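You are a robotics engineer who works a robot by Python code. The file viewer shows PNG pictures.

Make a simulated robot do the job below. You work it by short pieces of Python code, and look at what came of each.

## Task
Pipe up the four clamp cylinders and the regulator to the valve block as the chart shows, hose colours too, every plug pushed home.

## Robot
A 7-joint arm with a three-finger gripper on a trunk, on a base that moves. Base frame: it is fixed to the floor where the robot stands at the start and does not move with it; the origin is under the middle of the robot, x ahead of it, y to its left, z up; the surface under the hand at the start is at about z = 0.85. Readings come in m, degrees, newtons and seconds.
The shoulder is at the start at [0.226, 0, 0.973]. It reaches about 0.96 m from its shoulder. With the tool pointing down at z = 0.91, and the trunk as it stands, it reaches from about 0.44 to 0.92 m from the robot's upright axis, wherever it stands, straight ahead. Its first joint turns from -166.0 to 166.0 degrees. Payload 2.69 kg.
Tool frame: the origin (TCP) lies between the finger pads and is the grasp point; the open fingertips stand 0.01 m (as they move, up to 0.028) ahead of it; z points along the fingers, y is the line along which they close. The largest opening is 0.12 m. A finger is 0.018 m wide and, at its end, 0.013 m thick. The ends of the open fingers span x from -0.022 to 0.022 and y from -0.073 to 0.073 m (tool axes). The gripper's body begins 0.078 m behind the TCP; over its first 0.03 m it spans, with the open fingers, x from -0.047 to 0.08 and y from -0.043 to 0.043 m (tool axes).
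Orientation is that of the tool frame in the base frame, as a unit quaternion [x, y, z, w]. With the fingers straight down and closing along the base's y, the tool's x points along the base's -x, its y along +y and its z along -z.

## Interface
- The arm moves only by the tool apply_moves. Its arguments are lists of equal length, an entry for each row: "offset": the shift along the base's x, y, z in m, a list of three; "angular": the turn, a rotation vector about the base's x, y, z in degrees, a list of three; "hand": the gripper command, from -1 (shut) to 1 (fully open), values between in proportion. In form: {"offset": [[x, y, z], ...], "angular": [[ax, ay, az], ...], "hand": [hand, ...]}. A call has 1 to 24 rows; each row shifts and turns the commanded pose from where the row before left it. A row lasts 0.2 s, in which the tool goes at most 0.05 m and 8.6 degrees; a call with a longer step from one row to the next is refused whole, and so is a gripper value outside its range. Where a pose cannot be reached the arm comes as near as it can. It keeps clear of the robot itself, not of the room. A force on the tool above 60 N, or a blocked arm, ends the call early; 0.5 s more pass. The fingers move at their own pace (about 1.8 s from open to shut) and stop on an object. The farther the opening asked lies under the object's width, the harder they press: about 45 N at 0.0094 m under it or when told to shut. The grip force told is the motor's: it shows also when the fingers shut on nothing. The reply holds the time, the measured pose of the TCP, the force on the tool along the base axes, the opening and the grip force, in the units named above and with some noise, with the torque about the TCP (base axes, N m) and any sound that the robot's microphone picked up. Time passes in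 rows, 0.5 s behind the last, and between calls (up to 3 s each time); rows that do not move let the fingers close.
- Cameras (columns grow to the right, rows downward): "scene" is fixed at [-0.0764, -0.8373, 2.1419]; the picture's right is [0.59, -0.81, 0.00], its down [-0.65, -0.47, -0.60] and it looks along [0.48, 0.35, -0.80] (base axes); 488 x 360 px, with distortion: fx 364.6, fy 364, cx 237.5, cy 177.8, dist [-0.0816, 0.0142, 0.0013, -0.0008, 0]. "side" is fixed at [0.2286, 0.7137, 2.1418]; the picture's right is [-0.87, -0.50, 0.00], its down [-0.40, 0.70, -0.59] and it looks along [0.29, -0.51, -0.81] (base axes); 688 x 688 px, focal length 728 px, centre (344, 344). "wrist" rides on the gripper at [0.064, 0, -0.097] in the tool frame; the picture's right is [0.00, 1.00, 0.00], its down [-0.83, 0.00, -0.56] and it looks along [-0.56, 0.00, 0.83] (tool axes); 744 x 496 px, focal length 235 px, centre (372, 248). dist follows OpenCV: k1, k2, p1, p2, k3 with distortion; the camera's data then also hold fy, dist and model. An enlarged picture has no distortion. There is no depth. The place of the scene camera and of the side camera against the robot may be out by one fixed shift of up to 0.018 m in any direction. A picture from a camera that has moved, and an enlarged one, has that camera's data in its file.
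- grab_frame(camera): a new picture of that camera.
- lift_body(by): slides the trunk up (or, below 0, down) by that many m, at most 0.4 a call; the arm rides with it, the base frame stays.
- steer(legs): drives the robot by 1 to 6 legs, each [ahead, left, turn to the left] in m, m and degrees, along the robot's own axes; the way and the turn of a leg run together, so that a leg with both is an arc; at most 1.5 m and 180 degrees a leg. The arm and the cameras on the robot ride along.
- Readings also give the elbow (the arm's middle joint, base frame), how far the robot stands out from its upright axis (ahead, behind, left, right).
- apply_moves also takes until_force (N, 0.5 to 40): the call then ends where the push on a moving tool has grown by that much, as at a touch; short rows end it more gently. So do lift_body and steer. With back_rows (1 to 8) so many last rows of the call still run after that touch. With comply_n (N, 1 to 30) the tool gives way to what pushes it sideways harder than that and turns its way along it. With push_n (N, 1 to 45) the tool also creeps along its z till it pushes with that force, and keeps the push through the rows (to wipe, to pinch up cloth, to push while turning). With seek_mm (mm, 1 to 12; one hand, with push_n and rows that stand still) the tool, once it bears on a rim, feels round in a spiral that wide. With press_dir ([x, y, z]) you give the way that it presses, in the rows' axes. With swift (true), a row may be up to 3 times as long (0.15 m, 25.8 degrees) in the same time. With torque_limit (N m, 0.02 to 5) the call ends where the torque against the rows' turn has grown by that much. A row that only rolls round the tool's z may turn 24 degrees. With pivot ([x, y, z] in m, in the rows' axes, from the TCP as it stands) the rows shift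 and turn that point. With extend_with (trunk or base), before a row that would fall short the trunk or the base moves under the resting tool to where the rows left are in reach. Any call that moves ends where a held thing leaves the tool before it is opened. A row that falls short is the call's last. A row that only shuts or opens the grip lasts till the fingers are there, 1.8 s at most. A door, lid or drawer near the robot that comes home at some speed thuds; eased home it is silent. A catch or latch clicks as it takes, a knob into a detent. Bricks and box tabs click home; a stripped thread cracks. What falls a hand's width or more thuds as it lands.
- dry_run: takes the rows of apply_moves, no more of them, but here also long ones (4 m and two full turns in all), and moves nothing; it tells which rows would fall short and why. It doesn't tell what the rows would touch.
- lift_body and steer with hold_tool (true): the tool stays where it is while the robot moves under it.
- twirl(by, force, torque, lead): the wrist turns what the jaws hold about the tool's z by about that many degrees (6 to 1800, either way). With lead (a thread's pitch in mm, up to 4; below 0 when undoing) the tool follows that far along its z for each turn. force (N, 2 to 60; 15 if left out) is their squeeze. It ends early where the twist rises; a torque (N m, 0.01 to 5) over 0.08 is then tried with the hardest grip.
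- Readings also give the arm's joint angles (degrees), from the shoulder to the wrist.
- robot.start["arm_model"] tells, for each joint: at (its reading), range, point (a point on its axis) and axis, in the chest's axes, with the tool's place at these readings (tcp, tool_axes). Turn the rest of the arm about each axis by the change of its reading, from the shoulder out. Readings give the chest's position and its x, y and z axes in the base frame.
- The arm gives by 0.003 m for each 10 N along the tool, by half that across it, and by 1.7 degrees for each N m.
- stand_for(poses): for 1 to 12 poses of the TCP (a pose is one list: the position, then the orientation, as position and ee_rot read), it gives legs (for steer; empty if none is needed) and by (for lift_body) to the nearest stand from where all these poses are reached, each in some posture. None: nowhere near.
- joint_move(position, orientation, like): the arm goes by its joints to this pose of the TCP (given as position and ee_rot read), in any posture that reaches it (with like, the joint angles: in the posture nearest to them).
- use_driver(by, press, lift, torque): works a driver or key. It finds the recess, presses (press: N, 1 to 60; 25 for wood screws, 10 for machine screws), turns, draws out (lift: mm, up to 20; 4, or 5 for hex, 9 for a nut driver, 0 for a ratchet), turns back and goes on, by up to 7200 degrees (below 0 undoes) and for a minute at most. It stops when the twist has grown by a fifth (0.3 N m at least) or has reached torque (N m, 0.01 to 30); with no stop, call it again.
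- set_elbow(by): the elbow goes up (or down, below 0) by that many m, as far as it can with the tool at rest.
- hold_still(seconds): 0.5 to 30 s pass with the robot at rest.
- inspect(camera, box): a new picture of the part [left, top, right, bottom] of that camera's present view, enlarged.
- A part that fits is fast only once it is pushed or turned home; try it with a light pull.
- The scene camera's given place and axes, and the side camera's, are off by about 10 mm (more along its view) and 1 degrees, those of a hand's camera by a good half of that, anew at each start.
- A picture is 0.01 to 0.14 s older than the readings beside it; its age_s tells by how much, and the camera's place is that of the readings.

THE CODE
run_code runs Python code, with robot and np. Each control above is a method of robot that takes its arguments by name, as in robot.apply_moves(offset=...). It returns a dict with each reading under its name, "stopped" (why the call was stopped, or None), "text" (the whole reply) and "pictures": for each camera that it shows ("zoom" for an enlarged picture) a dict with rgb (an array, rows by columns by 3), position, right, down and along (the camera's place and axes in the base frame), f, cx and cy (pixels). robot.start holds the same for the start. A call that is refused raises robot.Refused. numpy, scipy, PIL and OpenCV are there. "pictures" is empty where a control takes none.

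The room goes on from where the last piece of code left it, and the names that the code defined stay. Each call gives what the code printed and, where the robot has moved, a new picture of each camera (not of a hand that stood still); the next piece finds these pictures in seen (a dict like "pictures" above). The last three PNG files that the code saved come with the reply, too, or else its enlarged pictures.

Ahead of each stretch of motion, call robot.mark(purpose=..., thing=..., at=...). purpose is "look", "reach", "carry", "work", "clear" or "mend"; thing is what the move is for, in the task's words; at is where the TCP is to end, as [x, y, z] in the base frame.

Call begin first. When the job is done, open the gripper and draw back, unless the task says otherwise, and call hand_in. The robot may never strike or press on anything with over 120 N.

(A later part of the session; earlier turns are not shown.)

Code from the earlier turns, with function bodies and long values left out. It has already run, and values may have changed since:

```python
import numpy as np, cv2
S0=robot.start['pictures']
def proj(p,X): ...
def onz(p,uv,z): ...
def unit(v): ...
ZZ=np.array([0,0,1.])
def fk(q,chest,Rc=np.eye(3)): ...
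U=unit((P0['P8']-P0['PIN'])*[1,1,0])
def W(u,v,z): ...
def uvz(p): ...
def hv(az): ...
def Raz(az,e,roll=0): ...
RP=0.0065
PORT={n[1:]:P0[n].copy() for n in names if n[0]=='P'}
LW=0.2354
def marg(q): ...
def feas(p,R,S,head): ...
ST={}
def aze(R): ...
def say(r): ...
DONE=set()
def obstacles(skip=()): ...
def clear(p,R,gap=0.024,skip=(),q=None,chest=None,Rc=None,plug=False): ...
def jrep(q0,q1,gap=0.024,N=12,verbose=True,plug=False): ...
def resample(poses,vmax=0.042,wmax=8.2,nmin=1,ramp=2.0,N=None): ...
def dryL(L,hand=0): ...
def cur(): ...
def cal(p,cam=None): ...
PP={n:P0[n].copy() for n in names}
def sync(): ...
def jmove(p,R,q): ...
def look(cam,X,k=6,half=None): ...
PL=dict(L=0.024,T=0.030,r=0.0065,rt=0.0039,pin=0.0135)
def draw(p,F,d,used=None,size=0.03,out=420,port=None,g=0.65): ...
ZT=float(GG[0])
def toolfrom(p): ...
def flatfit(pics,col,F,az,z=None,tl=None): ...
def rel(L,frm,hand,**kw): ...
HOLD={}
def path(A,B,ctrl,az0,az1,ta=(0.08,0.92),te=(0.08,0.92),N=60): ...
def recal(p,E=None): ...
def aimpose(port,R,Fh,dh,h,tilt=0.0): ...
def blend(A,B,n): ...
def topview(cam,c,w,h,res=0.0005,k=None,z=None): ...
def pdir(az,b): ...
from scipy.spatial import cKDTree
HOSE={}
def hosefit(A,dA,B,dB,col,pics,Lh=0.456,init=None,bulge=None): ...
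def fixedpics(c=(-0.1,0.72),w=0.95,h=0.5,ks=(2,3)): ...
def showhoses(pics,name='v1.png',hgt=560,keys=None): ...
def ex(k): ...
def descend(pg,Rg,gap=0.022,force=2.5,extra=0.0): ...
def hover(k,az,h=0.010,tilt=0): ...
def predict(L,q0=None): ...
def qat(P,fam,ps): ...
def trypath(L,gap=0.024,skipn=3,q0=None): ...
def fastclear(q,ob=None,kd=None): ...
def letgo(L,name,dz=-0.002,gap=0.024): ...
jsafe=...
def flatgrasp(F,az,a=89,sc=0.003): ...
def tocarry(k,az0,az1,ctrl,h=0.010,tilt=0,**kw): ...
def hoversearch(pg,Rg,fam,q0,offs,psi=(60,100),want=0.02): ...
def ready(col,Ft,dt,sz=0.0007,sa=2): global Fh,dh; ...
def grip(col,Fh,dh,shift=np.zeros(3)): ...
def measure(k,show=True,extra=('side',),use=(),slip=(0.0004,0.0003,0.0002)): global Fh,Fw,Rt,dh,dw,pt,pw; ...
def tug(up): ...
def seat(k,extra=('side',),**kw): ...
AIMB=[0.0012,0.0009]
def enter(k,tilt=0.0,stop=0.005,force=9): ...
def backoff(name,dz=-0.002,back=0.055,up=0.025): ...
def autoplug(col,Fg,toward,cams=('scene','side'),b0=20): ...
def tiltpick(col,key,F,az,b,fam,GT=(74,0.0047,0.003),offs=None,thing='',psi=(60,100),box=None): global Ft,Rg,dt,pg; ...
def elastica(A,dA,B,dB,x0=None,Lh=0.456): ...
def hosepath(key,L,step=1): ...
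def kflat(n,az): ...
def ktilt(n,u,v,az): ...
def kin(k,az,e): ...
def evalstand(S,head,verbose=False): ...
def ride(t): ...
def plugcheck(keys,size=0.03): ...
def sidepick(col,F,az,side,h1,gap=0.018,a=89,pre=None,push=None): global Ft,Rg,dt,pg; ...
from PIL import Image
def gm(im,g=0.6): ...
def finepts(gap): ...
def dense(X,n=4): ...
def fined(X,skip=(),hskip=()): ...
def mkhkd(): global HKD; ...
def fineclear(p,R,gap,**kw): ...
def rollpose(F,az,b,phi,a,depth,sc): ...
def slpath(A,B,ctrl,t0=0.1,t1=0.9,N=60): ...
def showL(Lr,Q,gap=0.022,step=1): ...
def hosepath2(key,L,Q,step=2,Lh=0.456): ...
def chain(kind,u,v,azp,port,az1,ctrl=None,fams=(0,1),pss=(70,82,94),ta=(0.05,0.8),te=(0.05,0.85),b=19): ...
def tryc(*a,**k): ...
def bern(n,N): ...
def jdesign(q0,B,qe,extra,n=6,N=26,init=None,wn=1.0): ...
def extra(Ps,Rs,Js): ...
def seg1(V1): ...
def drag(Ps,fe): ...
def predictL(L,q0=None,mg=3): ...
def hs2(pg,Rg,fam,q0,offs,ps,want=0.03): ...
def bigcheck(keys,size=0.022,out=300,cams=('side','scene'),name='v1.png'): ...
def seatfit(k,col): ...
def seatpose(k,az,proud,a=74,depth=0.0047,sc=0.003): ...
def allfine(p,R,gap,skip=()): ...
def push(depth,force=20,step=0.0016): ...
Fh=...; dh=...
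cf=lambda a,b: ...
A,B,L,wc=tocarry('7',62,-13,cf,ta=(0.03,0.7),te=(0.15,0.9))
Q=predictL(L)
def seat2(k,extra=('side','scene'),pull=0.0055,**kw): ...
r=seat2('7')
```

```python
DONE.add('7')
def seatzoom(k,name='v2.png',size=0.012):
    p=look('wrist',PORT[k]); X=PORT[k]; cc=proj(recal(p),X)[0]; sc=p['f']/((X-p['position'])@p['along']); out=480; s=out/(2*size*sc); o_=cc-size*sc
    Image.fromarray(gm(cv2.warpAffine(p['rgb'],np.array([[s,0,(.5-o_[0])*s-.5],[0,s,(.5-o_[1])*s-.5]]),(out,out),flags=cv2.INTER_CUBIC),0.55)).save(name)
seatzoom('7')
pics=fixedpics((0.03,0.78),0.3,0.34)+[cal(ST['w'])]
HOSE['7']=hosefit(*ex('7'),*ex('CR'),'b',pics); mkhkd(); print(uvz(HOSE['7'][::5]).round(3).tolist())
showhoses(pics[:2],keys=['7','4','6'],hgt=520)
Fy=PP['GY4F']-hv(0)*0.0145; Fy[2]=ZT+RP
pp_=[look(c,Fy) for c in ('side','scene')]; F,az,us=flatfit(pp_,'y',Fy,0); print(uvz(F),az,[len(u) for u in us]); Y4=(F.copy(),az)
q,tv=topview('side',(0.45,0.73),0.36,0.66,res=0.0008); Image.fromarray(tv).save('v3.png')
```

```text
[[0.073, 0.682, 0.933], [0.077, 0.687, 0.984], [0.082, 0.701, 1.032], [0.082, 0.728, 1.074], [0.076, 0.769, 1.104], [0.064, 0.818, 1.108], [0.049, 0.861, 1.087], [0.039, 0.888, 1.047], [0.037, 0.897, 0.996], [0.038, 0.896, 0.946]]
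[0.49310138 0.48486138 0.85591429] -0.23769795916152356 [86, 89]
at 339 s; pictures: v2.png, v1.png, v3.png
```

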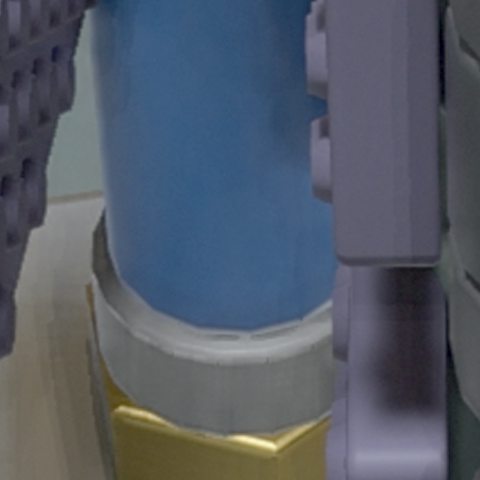

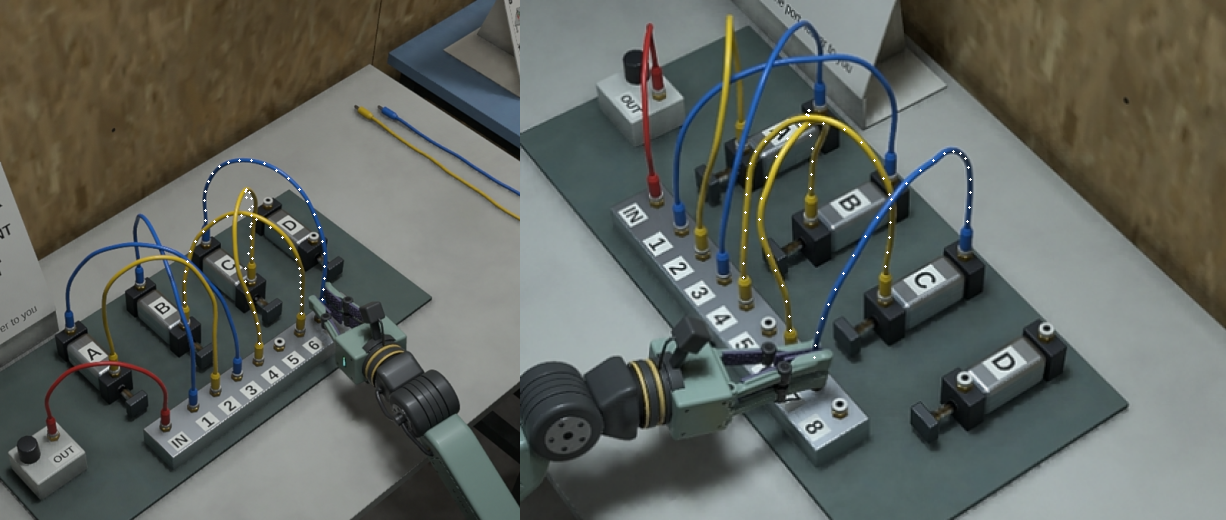

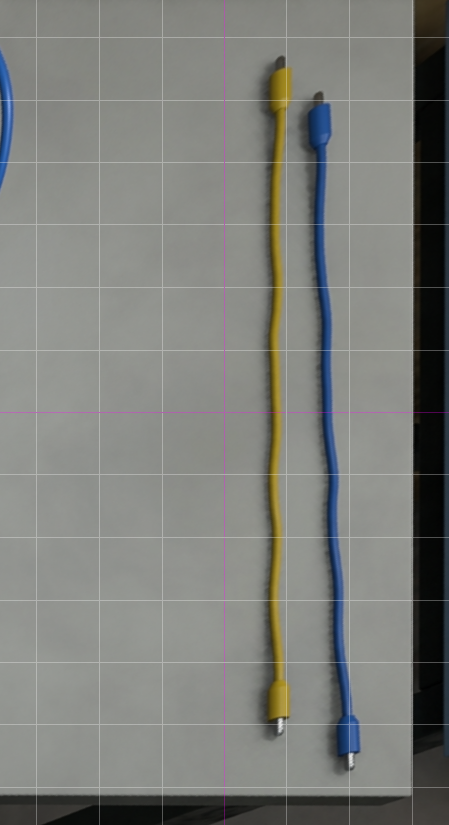

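```python
F,az=Y4; pg,Rg,(Ft,dt)=flatgrasp(F,az)
A=cur(); hz=unit(A[1][:,2]*[1,1,0]); az0,e0,_=aze(A[1])
Rp=(A[0]-hz*0.06+ZZ*0.04+U*0.01,Raz(az0-3,e0+12)); L1=resample(path(A,Rp,[A[0]-hz*0.045+ZZ*0.004],az0,az0-3,te=(0.3,1.0)),vmax=0.03); Q=predictL(L1); showL(L1,Q,0.02)
o=hoversearch(pg,Rg,0,Q[-1],[W(0,0,h) for h in (0.045,0.06,0.08)],psi=(68,84),want=0.03); jrep(Q[-1],o[5],gap=0.021)
HOLD.update(F=Ft,d=dt); qg=predict([(pg,Rg)],o[5])[-1]
for az1 in (-15,-22):
  for ta,te in (((0.1,0.7),(0.3,0.92)),):
    B=hover('8',az1,0.010); Lc=resample(path((pg,Rg),B,[pg+ZZ*0.1,W(0.33,0.56,0.98),W(0.11,0.56,1.0),B[0]+W(0,-0.03,0.04)],0,az1,ta=ta,te=te),vmax=0.04); Qc=predictL(Lc,qg); print(az1,len(Lc),Qc[::3].round().astype(int).tolist(),Qc[-1].round(),Qc[:,3].max(),marg(Qc).min(),fineclear(B[0]-ZZ*0.023,B[1],0.020,skip=('8',)),drag(Lc,PP['GY4B']),uvz(fk(Qc[-1],ST['chest'],ST['Rc'])[2][3]))
```

```text
[0.066 0.66  0.935] [-13.  11.   1.] [-85  54  80 130 100  41  11] fing (0, 'p7') elb 125 (5, 'fing', '7')
[0.063 0.641 0.94 ] [-14.  11.   1.] [-88  54  79 131  96  43  14] fing (5, 'p7') elb 141 (12, 'fing', '7')
[0.061 0.621 0.954] [-16.  17.   0.] [-89  60  75 132  91  48  12] fing (21, 'p6') elb 162 (28, 'fing', '6')
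[0.063 0.61  0.969] [-16.  22.   0.] [-88  66  72 132  88  52   9] fing (31, 'p6') elb 177 (39, 'fing', '6')
[0.064 0.608 0.975] [-16.  23.  -0.] [-87  67  71 132  87  53   8] fing (35, 'p6') elb 181 (43, 'fing', '6')
hover clear 0.038 dev 0.079 offset [0.   0.   0.06] [ -5. 108.  74. 126.  65.  92. -93.]
[0.064 0.608 0.975] z [ 0.26  0.88 -0.39] x [0.11 0.38 0.92] 0.0 fing (35, 'p6')
[0.112 0.625 0.963] z [ 0.36  0.8  -0.48] x [0.06 0.49 0.87] 0.029 fing (25, 'p7')
[0.159 0.636 0.952] z [ 0.43  0.7  -0.56] x [0.04 0.61 0.79] 0.051 fing (36, 'blk0')
[0.205 0.64  0.943] z [ 0.48  0.59 -0.64] x [0.04 0.72 0.7 ] 0.066 fing (55, 'blk0')
[0.249 0.638 0.935] z [ 0.51  0.48 -0.71] x [0.06 0.81 0.59] 0.075 fing (46, 'plate')
[0.29  0.632 0.929] z [ 0.51  0.37 -0.78] x [0.08 0.88 0.47] 0.079 fing (44, 'table')
[0.329 0.622 0.925] z [ 0.48  0.26 -0.84] x [0.09 0.93 0.35] 0.078 fing (39, 'table')
[0.364 0.608 0.922] z [ 0.43  0.17 -0.89] x [0.11 0.97 0.24] 0.072 fing (36, 'table')
[0.396 0.592 0.921] z [ 0.37  0.09 -0.93] x [0.11 0.98 0.14] 0.064 fing (36, 'table')
[0.424 0.573 0.922] z [ 0.28  0.03 -0.96] x [0.1  0.99 0.06] 0.051 fing (39, 'table')
[0.45  0.554 0.926] z [ 0.19 -0.01 -0.98] x [0.07 1.   0.01] 0.037 fing (44, 'table')
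[0.473 0.532 0.931] z [ 0.1  -0.02 -1.  ] x [ 0.04  1.   -0.02] 0.019 fing (51, 'table')
[0.493 0.51  0.938] z [ 0.   -0.02 -1.  ] x [ 0.    1.   -0.02] 0.0 fing (60, 'table')
dev 0.079 worst (25, 'fing', 'p7') zmin 0.921
-15 18 [[-5, 106, 80, 129, 71, 88, -94], [-18, 106, 69, 127, 64, 97, -80], [-39, 98, 59, 134, 73, 100, -60], [-58, 80, 53, 142, 90, 92, -37], [-72, 57, 57, 143, 103, 77, -13], [-80, 32, 66, 138, 107, 59, 14]] [-80.  27.  69. 134. 107.  54.  23.] 143.60167446847012 3.3983255315298777 {'fp': (np.float64(16.5), 'blk0'), 'fh': (np.float64(42.5), 'blk0'), 'th': (np.float64(10.4), 'p7'), 'fprox': (np.float64(16.1), 'blk0'), 'tprox': (np.float64(12.5), 'p7')} [0.41  0.877] [0.12602417 0.18024588 0.70961799]
-22 18 [[-5, 106, 80, 129, 71, 88, -94], [-18, 105, 69, 127, 64, 97, -79], [-39, 97, 58, 134, 73, 101, -56], [-58, 78, 52, 140, 88, 93, -30], [-70, 54, 54, 139, 96, 79, -3], [-74, 31, 58, 133, 96, 64, 23]] [-73.  27.  60. 129.  96.  60.  31.] 140.735312032558 6.264687967442001 {'fp': (np.float64(16.5), 'blk0'), 'fh': (np.float64(42.1), 'p7'), 'th': (np.float64(8.8), 'p7'), 'fprox': (np.float64(16.1), 'blk0'), 'tprox': (np.float64(7.6), 'p7')} [0.409 0.876] [0.12182847 0.19833115 0.71091909]
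at 339 s; pictures: none, as the robot has not moved
```

```python
Rp=(A[0]-hz*0.07+ZZ*0.045+U*0.012,Raz(az0-3,e0+14)); L1=resample(path(A,Rp,[A[0]-hz*0.05+ZZ*0.004],az0,az0-3,te=(0.3,1.0)),vmax=0.03)
r=letgo(L1,'blue hose plug in port 7',dz=-0.003,gap=0.021)
o=hoversearch(pg,Rg,0,ST['q'],[W(0,0,h) for h in (0.05,0.06)],psi=(72,84),want=0.03); c=jsafe(o[5],N=40); print(c)
if c>0.02 and o[2]<0.19:
    robot.mark(purpose='reach',thing='yellow hose plug for port 8',at=pg.tolist())
    jmove(o[4],Rg,o[5]); ST['E']=np.zeros(6)
    pw=recal(look('wrist',F+hv(az)*0.008)); pt,Rt=toolfrom(pw)
    F,az,us=flatfit([pw],'y',F,az,tl=(pt,Rt,ST['gap'])); print('plug',uvz(F).round(4),round(az,1),len(us[0]))
    Image.fromarray(draw(pw,F,-hv(az),us[0])).save('v1.png'); print('7',seatfit('7','b'))
    im=Image.open('v1.png'); im.save('v1.png')
```

```text
t 340.8 uvz [0.0627 0.5959 0.9793] az/e/roll [-16.1  24.7  -0.3] F [0.3 0.5 0. ] gap 0.0206 grip 0.0 q [-88  68  70 133  86  54   8] S [0.302 0.208 1.025] stop: None ["joints allow a turn about the tool's z of: [160.0, -220.0]"]
hover clear 0.034 dev 0.078 offset [0.   0.   0.05] [ -5. 108.  75. 126.  66.  91. -93.]
0.02797994619176418
t 344.1 uvz [0.4931 0.5103 0.9279] az/e/roll [-0.2 91.2 -0.3] F [ 0.7  0.  -0.2] gap 0.0206 grip 0.1 q [ -6 109  76 126  65  90 -93] S [0.302 0.208 1.024] stop: None []
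  miss mm [-0.1  0.1 -0.2] deg [-0.2   0.27  0.05]
plug [0.4919 0.485  0.8559] -0.0 93
7 (array([-0. ,  0.5,  0.4]), [75, 75])
at 344 s; pictures: scene, wrist, side, v1.png
```

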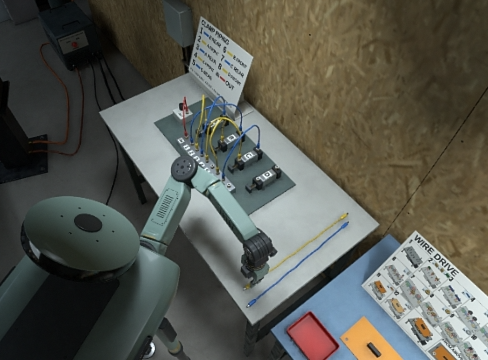

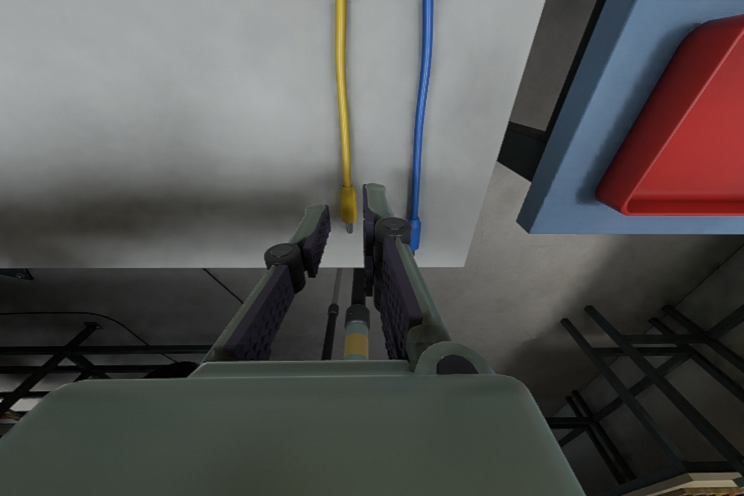

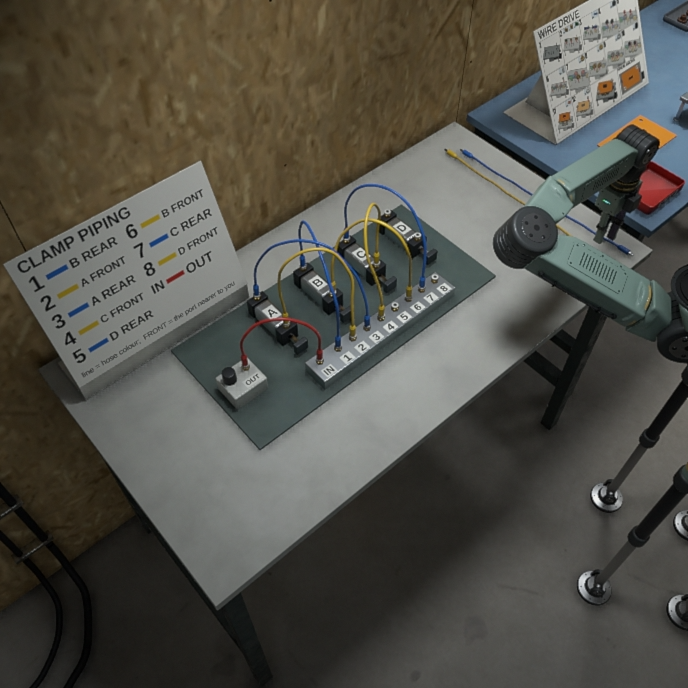

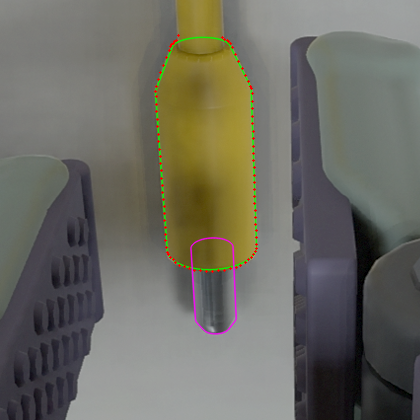

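```python
pg,Rg,(Ft,dt)=flatgrasp(F,az,89)
r=descend(pg,Rg,0.021,extra=0.0024)
ready('y',Ft+[0,0,0.0002],dt,sz=0.00015,sa=0.6)
```

```text
t 347.6 uvz [0.4905 0.5111 0.8789] az/e/roll [-0.3 90.8  0.2] F [-1.   0.1  0. ] gap 0.0206 grip 0.0 q [ -6 107  82 130  71  85 -94] S [0.302 0.208 1.024] stop: stopped in row 15: the force on the tool changed by as much as was asked; the commanded pose now lies on the row's line, as far along as the tool got ["joints allow a turn about the tool's z of: [270.0, -80.0]", "stopped in row 15: the force on the tool changed by as much as was asked; the commanded pose now lies on the row's line, as far along as the tool got"]
in tool mm [-25.1  -0.5  22.9] pitch 0.8 yaw -0.1 n 86 cost 12.0
wanted [-25.    0.   22.8]
at 348 s; pictures: scene, wrist, side, v1.png
```

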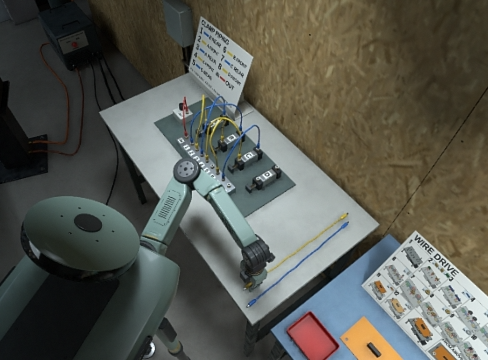

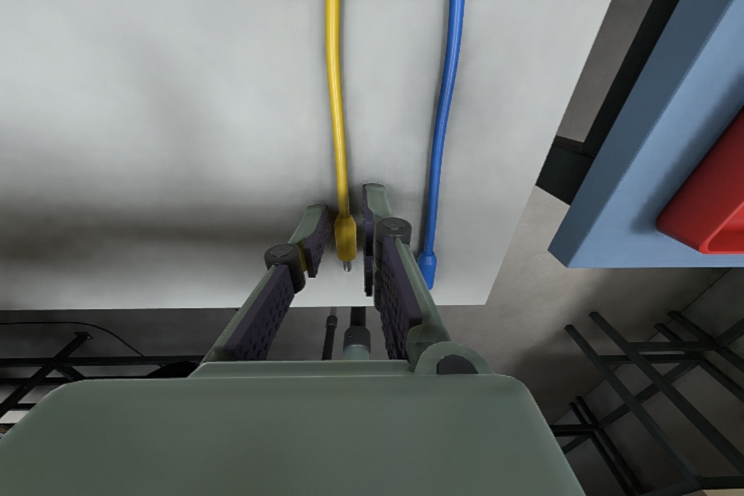

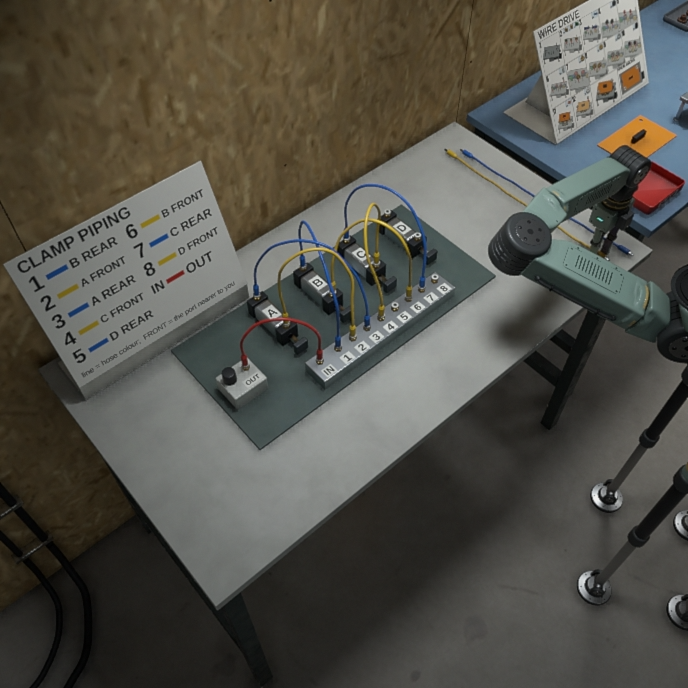

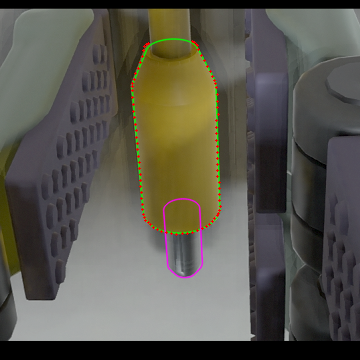

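```python
HOLD.pop('x',None); r=grip('y',Fh,dh,shift=np.array([0.0,-0.0003,0.0]))
ob_=obstacles(); kd_=cKDTree(np.vstack([dense(X,2) for X in HOSE.values()]))
A=cur(); B=hover('8',-20,0.010)
def plan3(A,V1,V2,ps,B,FE,fam=0,verbose=False,c3=None):
    L1=resample(path(A,V1,[A[0]+ZZ*0.06],aze(A[1])[0],aze(V1[1])[0],te=(0.2,1.0),ta=(0.2,1.0)),vmax=0.04); Q1=predictL(L1); qa=Q1[-1]
    qb,m=qat(V2,fam,ps); QJ=[qa+(qb-qa)*t for t in np.linspace(0,1,21)]; J=[fk(q,ST['chest'],ST['Rc'])[:2] for q in QJ]
    L3=resample(slpath(V2,B,[c3 if c3 is not None else B[0]+ZZ*0.025],0,0.85),vmax=0.025); Q3=predictL(L3,qb)
    Pp=np.array([p for p,R in J]); t=np.clip((Pp-Pp[0])@(Pp[-1]-Pp[0])/np.sum((Pp[-1]-Pp[0])**2),0,1); dev=np.linalg.norm(Pp-Pp[0]-np.outer(t,Pp[-1]-Pp[0]),axis=1).max()
    print(len(L1),len(L3),qa.round(),qb.round(),Q3[-1].round(),'m',round(min(marg(Q1).min(),m,marg(Q3).min())),'clr',round(min(fastclear(q,ob_,kd_)[0] for q in QJ),3),'dev',round(dev,3),'zmin',Pp[:,2].min().round(3),'vmax',max(uvz(p)[1] for p in Pp).round(3),'free',drag(L1+J+L3,FE))
    if verbose: showL(J,QJ,0.013,step=2)
    return L1,qb,L3
V1=(A[0]+W(-0.03,0.0,0.085),Raz(-3,84)); V2=(B[0]+W(-0.005,-0.035,0.035),Raz(-20,6))
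L1,qb,L3=plan3(A,V1,V2,110,B,PP['GY4B'],verbose=True)
```

```text
t 348.7 uvz [0.4915 0.5101 0.8782] az/e/roll [-0.3 90.8  0.2] F [ 0.5  0.4 -0.7] gap 0.0127 grip 44.9 q [ -6 107  82 130  71  85 -94] S [0.302 0.208 1.024] stop: None ['mean force: [0.21, 0.01, -0.07]', "joints allow a turn about the tool's z of: [270.0, -80.0]"]
in tool mm [-24.4   0.1  22.8] pitch -0.0 yaw -0.1 n 50 cost 5.1
5 5 [-13. 112.  67. 131.  65.  92. -89.] [-92.  73.  85. 134.  76.  24.  23.] [-88.  63.  91. 130.  78.  20.  32.] m 12 clr 0.026 dev 0.075 zmin 0.929 vmax 0.643 free [0.385 0.877]
[0.461 0.51  0.963] [-3. 84. -0.] [-13 112  67 131  65  92 -89] fing (84, 'table') elb 194 (178, 'elb', '6')
[0.445 0.531 0.948] [-6. 85.  7.] [-21 108  69 131  66  85 -78] fing (68, 'table') elb 190 (178, 'elb', '6')
[0.426 0.552 0.937] [-10.  83.  15.] [-29 104  71 132  67  78 -67] fing (55, 'table') elb 186 (189, 'elb', '6')
[0.404 0.572 0.931] [-14.  77.  22.] [-37 100  73 132  68  71 -56] fing (47, 'table') elb 182 (192, 'elb', '6')
[0.377 0.593 0.929] [-19.  67.  27.] [-45  96  74 132  69  64 -44] fing (45, 'table') elb 173 (199, 'elb', '6')
[0.345 0.611 0.931] [-25.  55.  29.] [-52  92  76 133  70  58 -33] fing (47, 'table') elb 158 (166, 'neck', '7')
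[0.306 0.627 0.937] [-29.  42.  28.] [-60  88  78 133  71  51 -22] fing (55, 'table') elb 146 (137, 'body', '7')
[0.262 0.638 0.946] [-32.  32.  23.] [-68  84  80 133  73  44 -11] fing (62, 'plate') elb 142 (110, 'body', '7')
[0.213 0.643 0.958] [-31.  23.  17.] [-76  80  81 134  74  37   0] fing (73, 'blk0') elb 150 (84, 'body', '7')
[0.158 0.639 0.971] [-27.  14.   9.] [-84  76  83 134  75  30  12] fing (59, 'p7') elb 167 (64, 'fing', '7')
[0.101 0.625 0.986] [-20.   6.   0.] [-92  73  85 134  76  24  23] fing (23, 'p7') elb 190 (29, 'fing', '7')
at 349 s; pictures: scene, wrist, side, v1.png
```

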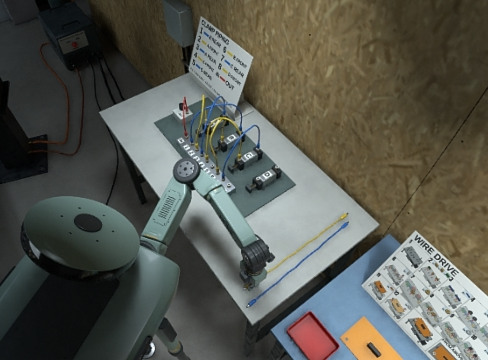

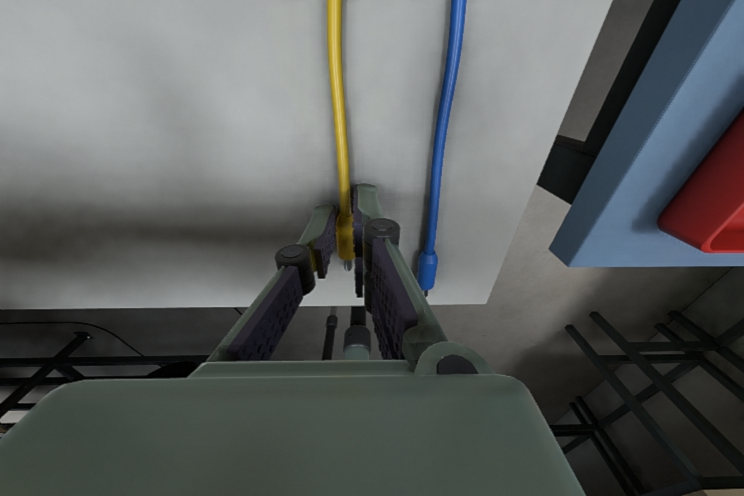

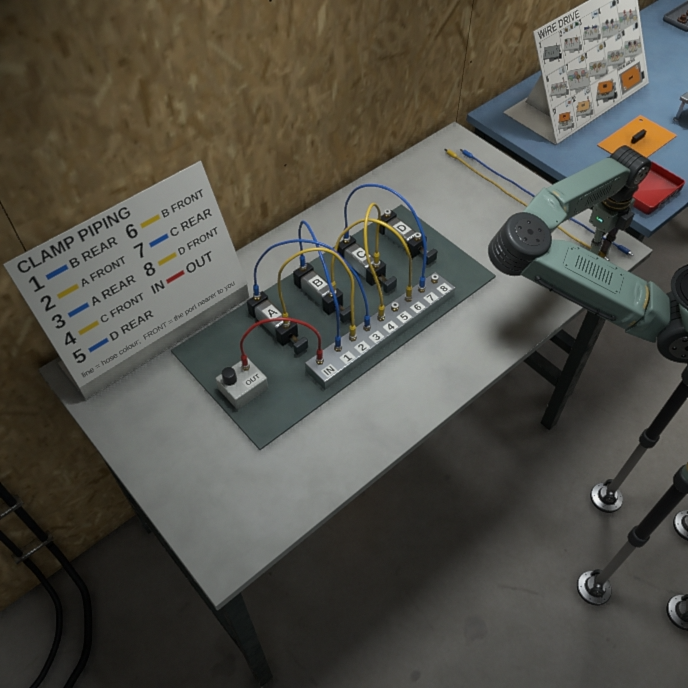

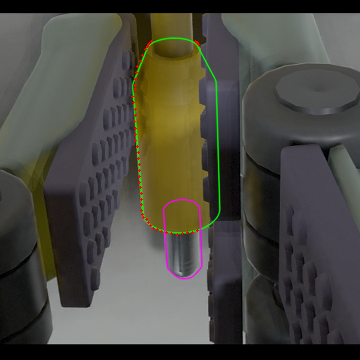

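```python
def carry3(name,k,A,L1,V2,qb,B,c3=None,need=0.02):
    robot.mark(purpose='carry',thing=name,at=B[0].tolist())
    r=rel(L1,A,-1); c=jsafe(qb,N=30); print('joint path clear',c)
    if c<need or r['stopped']: return
    r=jmove(V2[0],V2[1],qb)
    if r['stopped']: return
    A3=cur(); L3=resample(slpath(A3,B,[c3 if c3 is not None else B[0]+ZZ*0.025],0,0.85),vmax=0.025)
    r=rel(L3,A3,-1); print(uvz(r['elbow'])); measure(k,extra=('side','scene'))
V2=(B[0]+W(0.002,-0.03,0.035),Raz(-20,6)); L1,qb,L3=plan3(A,V1,V2,112,B,PP['GY4B'])
carry3('yellow hose plug to port 8','8',A,L1,V2,qb,B)
```

```text
5 4 [-13. 112.  67. 131.  65.  92. -89.] [-90.  69.  83. 135.  82.  27.  18.] [-88.  59.  89. 130.  82.  23.  30.] m 12 clr 0.024 dev 0.076 zmin 0.929 vmax 0.647 free [0.39  0.884]
t 350.2 uvz [0.461  0.5095 0.9644] az/e/roll [-2.9 84.2 -0.3] F [-0.  -0.5 -0.2] gap 0.0127 grip 44.4 q [-12 108  66 130  66  95 -91] S [0.302 0.207 1.023] stop: None ["joints allow a turn about the tool's z of: [270.0, -90.0]"]
joint path clear 0.024304362069745965
t 354.1 uvz [0.1081 0.6302 0.9861] az/e/roll [-20.2   6.1   0.1] F [ 0.8  0.8 -0.8] gap 0.0127 grip 44.6 q [-91  87  91 135  53  10  40] S [0.302 0.207 1.024] stop: None []
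  miss mm [-0.1 -0.4  0.1] deg [-0.09 -0.11 -0.22]
t 355.5 uvz [0.1059 0.6619 0.9517] az/e/roll [-19.7  -0.1  -0. ] F [ 0.7 -0.7 -0.4] gap 0.0127 grip 44.8 q [-87  74  96 130  58   9  48] S [0.302 0.207 1.024] stop: None ["joints allow a turn about the tool's z of: [140.0, -350.0]"]
[-0.02124958  0.08175638  0.9236    ]
resect ['8', '5'] E [ 1.8  0.2  0.8  0.2  0.5 -1. ] res 0.4
slip mm [-0.09  0.08 -0.  ] pitch -2.0 yaw -1.1 n [53]
tool [0.1064 0.6598 0.9507] [-19.7  -0.1   0.1] tip-port [-0.7 -1.5  9.7] face-port [-0.4 -1.2 22.9] dir [-0.028 -0.024 -0.999]
at 356 s; pictures: scene, wrist, side, v1.png
```

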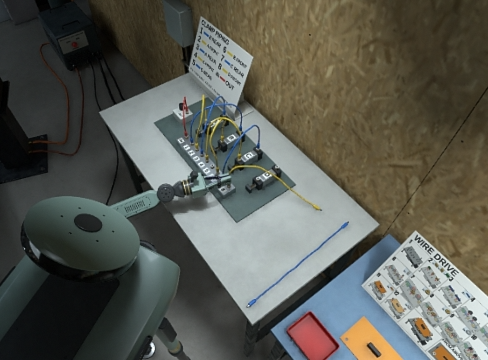

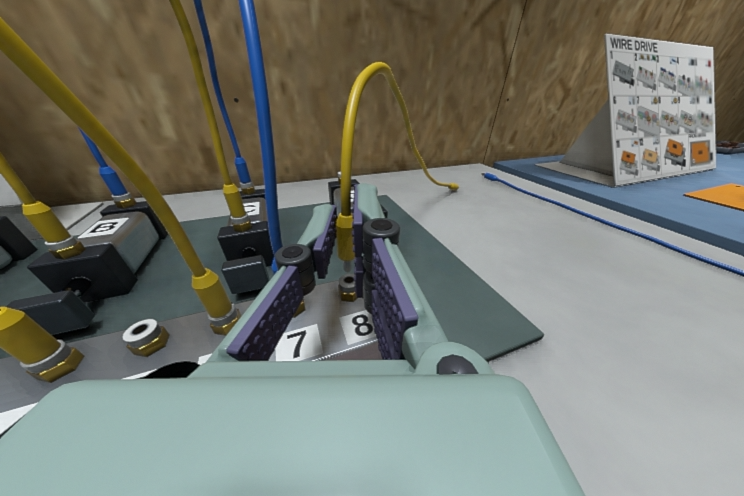

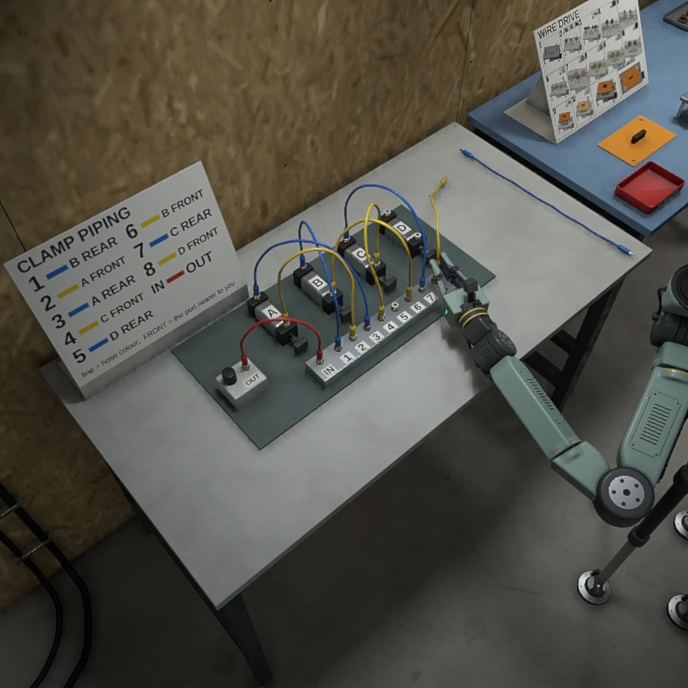

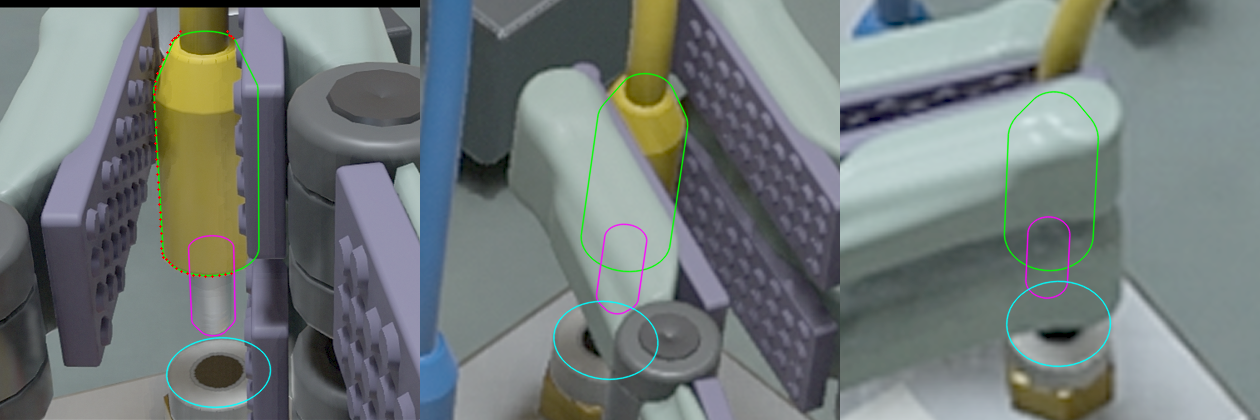

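```python
for tilt in (0,1.0,2.0):
    Bh=aimpose(PORT['8'],Rt,Fh,dh,0.003,tilt); Lt=blend((pt,Rt),Bh,2)+[(Bh[0]-ZZ*z,Bh[1]) for z in (0.005,0.01,0.016,0.022,0.03)]
    Q=predict(Lt); print(tilt,np.round(aze(Bh[1]),1),Q.round().astype(int).tolist(),clear(*Lt[4],0.013,['8'],Q[4]))
```

```text
0 [-19.8  -2.    1.1] [[-87, 72, 96, 130, 58, 10, 49], [-88, 69, 96, 129, 58, 11, 50], [-88, 68, 96, 129, 58, 11, 50], [-88, 67, 97, 129, 59, 12, 51], [-88, 66, 97, 129, 59, 12, 52], [-89, 65, 98, 128, 59, 13, 53], [-89, 64, 99, 128, 59, 13, 54]] {'fing': (9, 'p7'), 'body': (38, 'blk0'), 'box': (26, 'table'), 'cam': (81, 'blk0'), 'neck': (25, 'table'), 'wrist': (21, 'table'), 'fore': (28, 'table'), 'elb': (143, 'table')}
1.0 [-19.7  -1.    1.1] [[-87, 73, 96, 130, 58, 9, 48], [-87, 71, 96, 130, 58, 10, 49], [-87, 71, 97, 129, 58, 10, 49], [-88, 70, 97, 129, 58, 11, 50], [-88, 69, 98, 129, 59, 11, 51], [-88, 67, 98, 129, 59, 12, 52], [-89, 66, 99, 128, 59, 12, 53]] {'fing': (9, 'p7'), 'body': (39, 'blk0'), 'box': (29, 'table'), 'cam': (82, 'blk0'), 'neck': (29, 'table'), 'wrist': (25, 'table'), 'fore': (33, 'table'), 'elb': (145, 'table')}
2.0 [-19.7   0.    1.1] [[-87, 74, 96, 130, 58, 9, 48], [-87, 73, 96, 130, 58, 9, 47], [-87, 73, 97, 130, 58, 9, 48], [-87, 72, 97, 129, 58, 10, 49], [-87, 71, 98, 129, 59, 10, 50], [-88, 70, 98, 129, 59, 11, 50], [-88, 68, 99, 128, 59, 11, 51]] {'fing': (9, 'p7'), 'body': (39, 'blk0'), 'box': (31, 'table'), 'cam': (82, 'p7'), 'neck': (33, 'table'), 'wrist': (30, 'table'), 'fore': (37, 'table'), 'elb': (147, 'table')}
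at 356 s; pictures: none, as the robot has not moved
```

```python
r=seat2('8',tilt=0.7); seatzoom('8')
```

```text
{'fing': (9, 'p7')}
t 357.4 uvz [0.1058 0.6615 0.9348] az/e/roll [-19.6  -1.5   0.8] F [-0.4  0.7  2.8] gap 0.0127 grip 44.3 q [-88  69  97 129  59  11  51] S [0.302 0.206 1.024] stop: None ["joints allow a turn about the tool's z of: [140.0, -350.0]"]
t 359.8 uvz [0.1051 0.6613 0.9281] az/e/roll [-19.5  -2.1   1.1] F [ 0.2 -1.1  3.1] gap 0.0127 grip 45.1 q [-88  67  97 129  59  12  52] S [0.302 0.206 1.023] stop: stopped in row 9: the force on the tool changed by as much as was asked; the commanded pose now lies on the row's line, as far along as the tool got ["joints allow a turn about the tool's z of: [130.0, -350.0]", 'heard: snap', "stopped in row 9: the force on the tool changed by as much as was asked; the commanded pose now lies on the row's line, as far along as the tool got"]
t 360.7 uvz [0.1057 0.6612 0.9291] az/e/roll [-19.6  -0.7   1.1] F [ 0.3 -0.4 -9.3] gap 0.0127 grip 44.8 q [-88  69  97 129  59  11  50] S [0.302 0.207 1.023] stop: None ['mean force: [-0.56, -0.4, -8.34]', "joints allow a turn about the tool's z of: [140.0, -350.0]"]
resect ['5'] E [ 0.4  2.1 -0.1 -0.4  0.1 -0.5] res 0.2
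slip mm [-0.    0.07  0.  ] pitch -2.4 yaw -1.2 n [52]
tool [0.1062 0.6604 0.9282] [-19.7  -0.9   1.1] tip-port [ -0.3  -0.9 -12.4] face-port [-0.2 -0.6  0.8] dir [-0.01  -0.024 -1.   ]
at 361 s; pictures: scene, wrist, side, v1.png, v2.png
```

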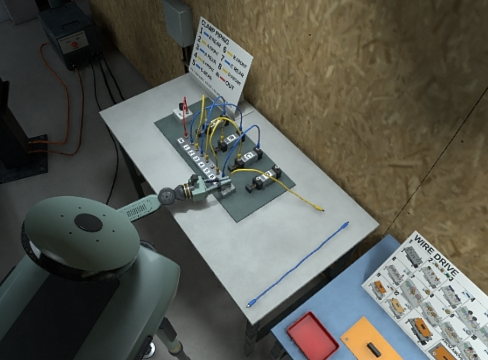

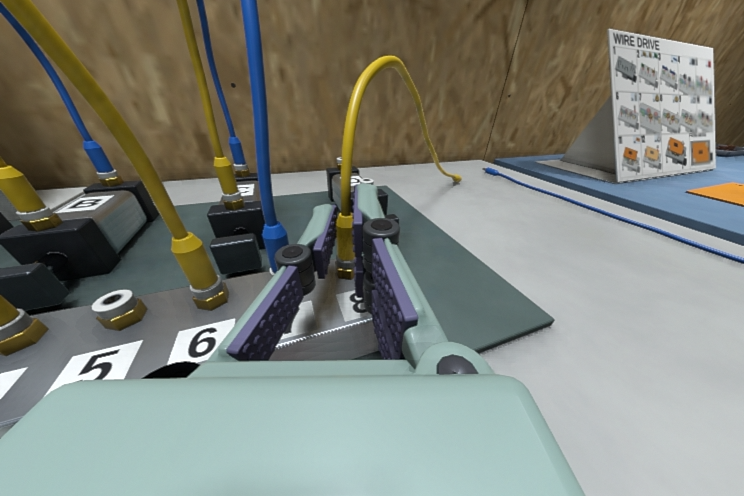

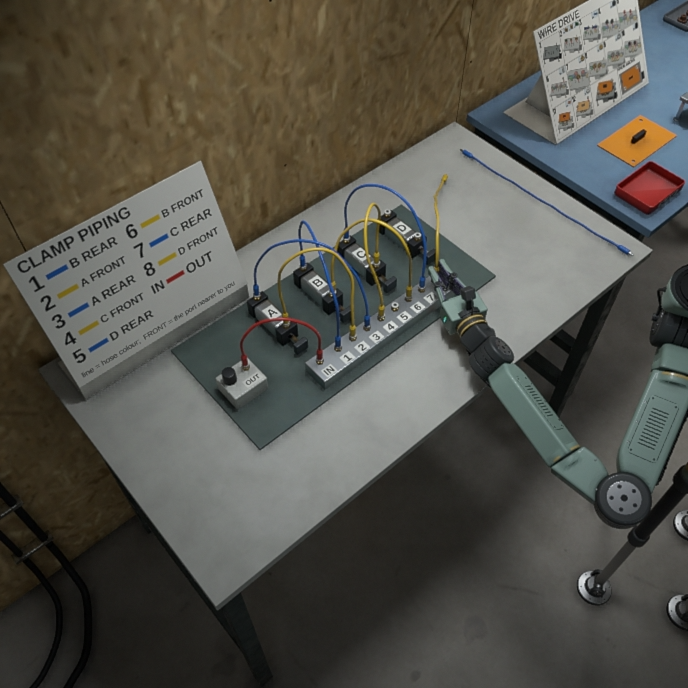

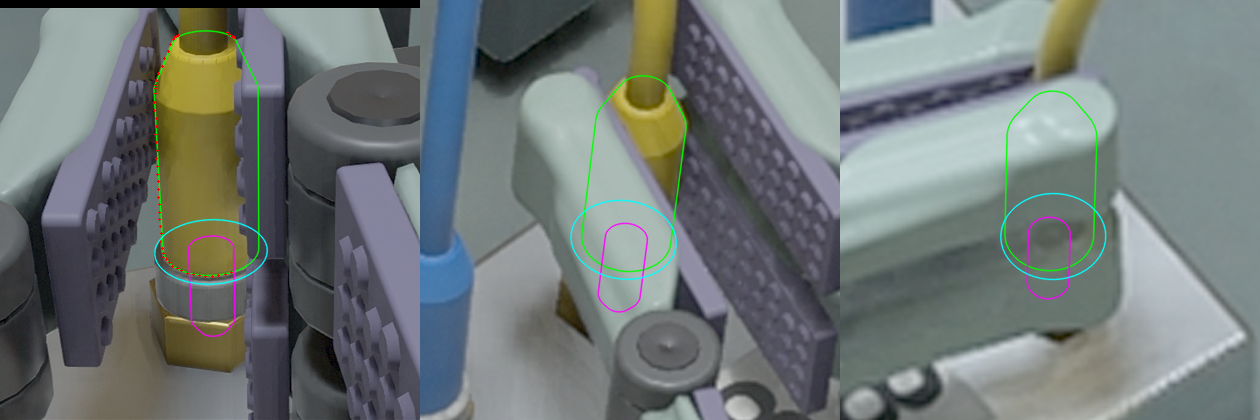

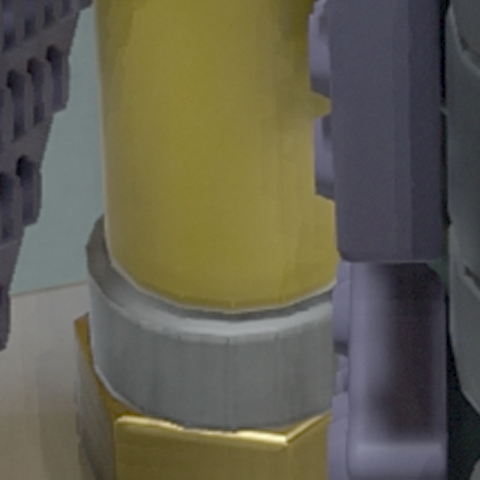

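```python
DONE.add('8')
ps=cal(S0['side'],'side'); Fg=onz(ps,(445,179),0.862); print(uvz(Fg))
F,az,bb=autoplug('y',Fg,Fg+W(-0.1,-0.06,0)); Y4e=(F.copy(),az,bb)
d=pdir(az,bb)
pics=fixedpics((0.26,0.80),0.42,0.36)+[cal(ST['w'])]
HOSE['8']=hosefit(*ex('8'),F-d*PL['T'],-d,'y',pics); print(uvz(HOSE['8'][::5]).round(3).tolist()); mkhkd()
showhoses(pics,keys=['8'],hgt=420)
for a_,dep,phi in ((74,0.0047,0),(78,0.005,0),(78,0.005,5),(79,0.005,7),(74,0.0047,5)):
    p,R=rollpose(F,az,bb,phi,a_,dep,0.003); m,q=feas(p,R,ST['S'],ST['head'])
    print(a_,phi,np.round(aze(R)),'wrist dist',np.linalg.norm(p-R[:,2]*LW-ST['S']).round(3),None if q is None else [(qat((p,R),0,s)[0].round().astype(int).tolist()) for s in (80,95)],{k:float(v[0]) for k,v in fineclear(p,R,0.020,hskip=('8',)).items() if v[0]<8})
```

```text
[0.40341724 0.92541348 0.862     ]
scene [0.416 0.936 0.856] 123 382
side [0.418 0.936 0.856] 120 238
plug [0.4166 0.9358 0.8559] az 122.9 tilt 20.3 low mm -0.4 n [97, 58] cost 6.1
[[0.114, 0.682, 0.933], [0.122, 0.693, 0.981], [0.148, 0.723, 1.011], [0.183, 0.759, 1.012], [0.216, 0.792, 0.992], [0.248, 0.821, 0.965], [0.279, 0.847, 0.934], [0.315, 0.871, 0.908], [0.355, 0.896, 0.887], [0.393, 0.921, 0.866]]
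74 0 [123.  86.   0.] wrist dist 0.74 None {'fp': 2.8, 'fh': 4.8, 'th': 3.8}
78 0 [123.  82.   0.] wrist dist 0.752 None {'fp': 2.6, 'fh': 6.3, 'th': 4.5}
78 5 [121.  82.   5.] wrist dist 0.736 None {'fp': 3.4, 'fh': 7.2, 'th': 2.6}
79 7 [120.  81.   7.] wrist dist 0.732 None {'fp': 3.8, 'th': 2.1}
74 5 [121.  86.   5.] wrist dist 0.724 None {'fp': 3.7, 'fh': 5.6, 'th': 2.0}
at 361 s; pictures: v2.png, v1.png
```

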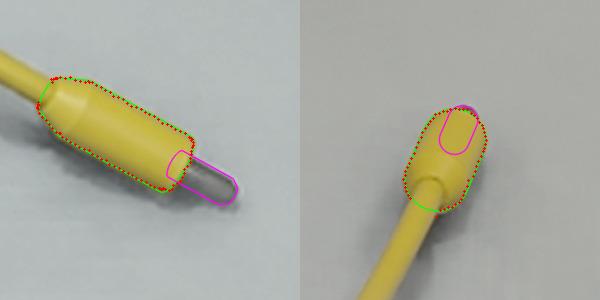

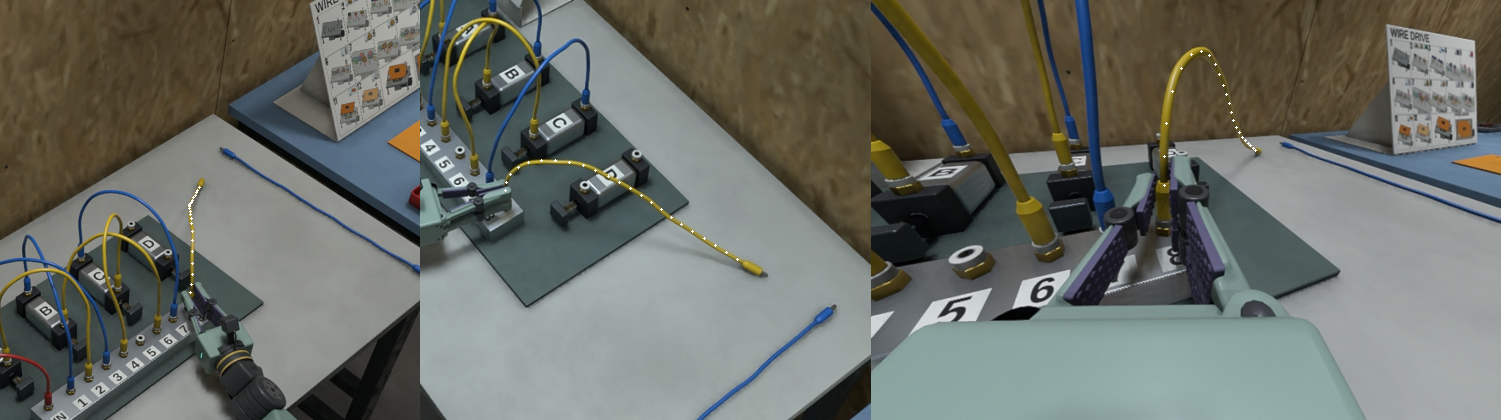

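```python
for a_,dep,phi in ((70,0.0032,7),(70,0.003,8),(68,0.0028,7),(68,0.0025,8),(66,0.002,7),(72,0.0035,9)):
    p,R=rollpose(F,az,bb,phi,a_,dep,0.003); m,q=feas(p,R,ST['S'],ST['head']); ph=p-R[:,2]*0.05
    print(a_,dep,phi,np.round(aze(R)),'wrist dist',np.linalg.norm(p-R[:,2]*LW-ST['S']).round(3),np.linalg.norm(ph-R[:,2]*LW-ST['S']).round(3),None if q is None else [(qat((p,R),0,s)[0].round().astype(int).tolist()) for s in (85,)],{k:float(v[0]) for k,v in fineclear(p,R,0.019,hskip=('8',)).items() if v[0]<8})
print(ST['r']['text'])
```

```text
70 0.0032 7 [120.  90.   7.] wrist dist 0.706 0.71 [[21, 99, 93, 36, 88, 92, -147]] {'fp': 5.4, 'fh': 5.6, 'th': 1.9}
70 0.003 8 [120.  90.   8.] wrist dist 0.703 0.706 [[20, 99, 93, 39, 89, 92, -148]] {'fp': 5.8, 'fh': 6.0, 'th': 1.7}
68 0.0028 7 [120.  92.   7.] wrist dist 0.7 0.704 [[18, 99, 93, 40, 87, 90, -149]] {'fp': 5.3, 'fh': 4.6, 'th': 1.3}
68 0.0025 8 [120.  92.   8.] wrist dist 0.697 0.7 [[18, 99, 93, 42, 87, 90, -149]] {'fp': 5.8, 'fh': 5.1, 'th': 1.3}
66 0.002 7 [120.  94.   7.] wrist dist 0.695 0.697 [[16, 99, 93, 44, 86, 88, -150]] {'fp': 5.5, 'fh': 3.9, 'th': 1.1}
72 0.0035 9 [120.  87.   8.] wrist dist 0.705 0.709 [[22, 99, 93, 37, 90, 93, -148]] {'fp': 5.5, 'fh': 6.6, 'th': 1.3}
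time: 360.7
position: [0.5949, -0.3073, 0.9291]
ee_rot: [0.667, -0.221, 0.671, 0.237]
contact_force: [-0.5, -0.2, -9.3]
mean force: [-0.56, -0.4, -8.34]
ft_torque: [0.13, 0.16, -0.02]
finger_gap: 0.0127
gripper_force: 44.8
joint angles: [-87.8, 69.2, 97.4, 129.1, 58.8, 10.8, 50.4]
elbow: [0.0827, -0.0137, 0.8953]
joints allow a turn about the tool's z of: [140.0, -350.0]
trunk travel left (down, up): [-0.601, 0.012]
robot x, y, heading: [-0.12, -0.3977, 11.8]
stands out: [0.749, 0.306, 0.411, 0.306]
chest position: [0.0043, -0.3721, 1.0234]
chest axes: [[0.9787, 0.2051, -0.0007], [-0.2051, 0.9787, 0.0001], [0.0007, 0.0001, 1.0]]
at 361 s; pictures: none, as the robot has not moved
```

```python
GT3=(70,0.003,0.003); PHI=8
pg,Rg=rollpose(F,az,bb,PHI,*GT3)
A=cur(); hz=unit(A[1][:,2]*[1,1,0]); az0,e0,_=aze(A[1])
for tgt,azr,er in (((0.11,0.59,1.0),-20,25),((0.18,0.58,1.01),-15,45),((0.24,0.58,1.0),-5,62)):
    Rp=(W(*tgt),Raz(azr,er)); L1=resample(path(A,Rp,[A[0]-hz*0.05+ZZ*0.005,A[0]-hz*0.08+ZZ*0.05],az0,azr,ta=(0.4,1.0),te=(0.15,1.0)),vmax=0.038); Q,wc,m=trypath(L1,0.021,skipn=2); Q=predictL(L1); q1=Q[-1]; print(len(L1),wc,m,q1.round(),Q[:,3].max().round())
    o=hoversearch(pg,Rg,0,q1,[-Rg[:,2]*h+W(du,dv,0) for h in (0.05,0.07) for du,dv in ((0,0),(0.01,-0.015))],psi=(76,100),want=0.03)
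```

```text
6 (33, 'fing', 'p7', 2) 8 [-96. 106.  82. 137.  48.  21.  27.] 137.0
hover clear 0.003 dev 0.133 offset [ 0.014 -0.02   0.05 ] [  19.   97.   76.   44.  102.  102. -152.]
9 (24, 'fing', 'p7', 2) -11 [-91. 121.  67. 141.  62.  35. -12.] 141.0
hover clear 0.033 dev 0.174 offset [ 0.004 -0.005  0.05 ] [  21.  100.   84.   36.   95.   98. -147.]
12 (19, 'fing', 'p7', 2) -31 [-69. 121.  62. 137.  69.  63. -44.] 140.0
hover clear 0.035 dev 0.12 offset [ 0.004 -0.005  0.05 ] [  21.  103.   92.   36.   87.   95. -147.]
at 361 s; pictures: none, as the robot has not moved
```

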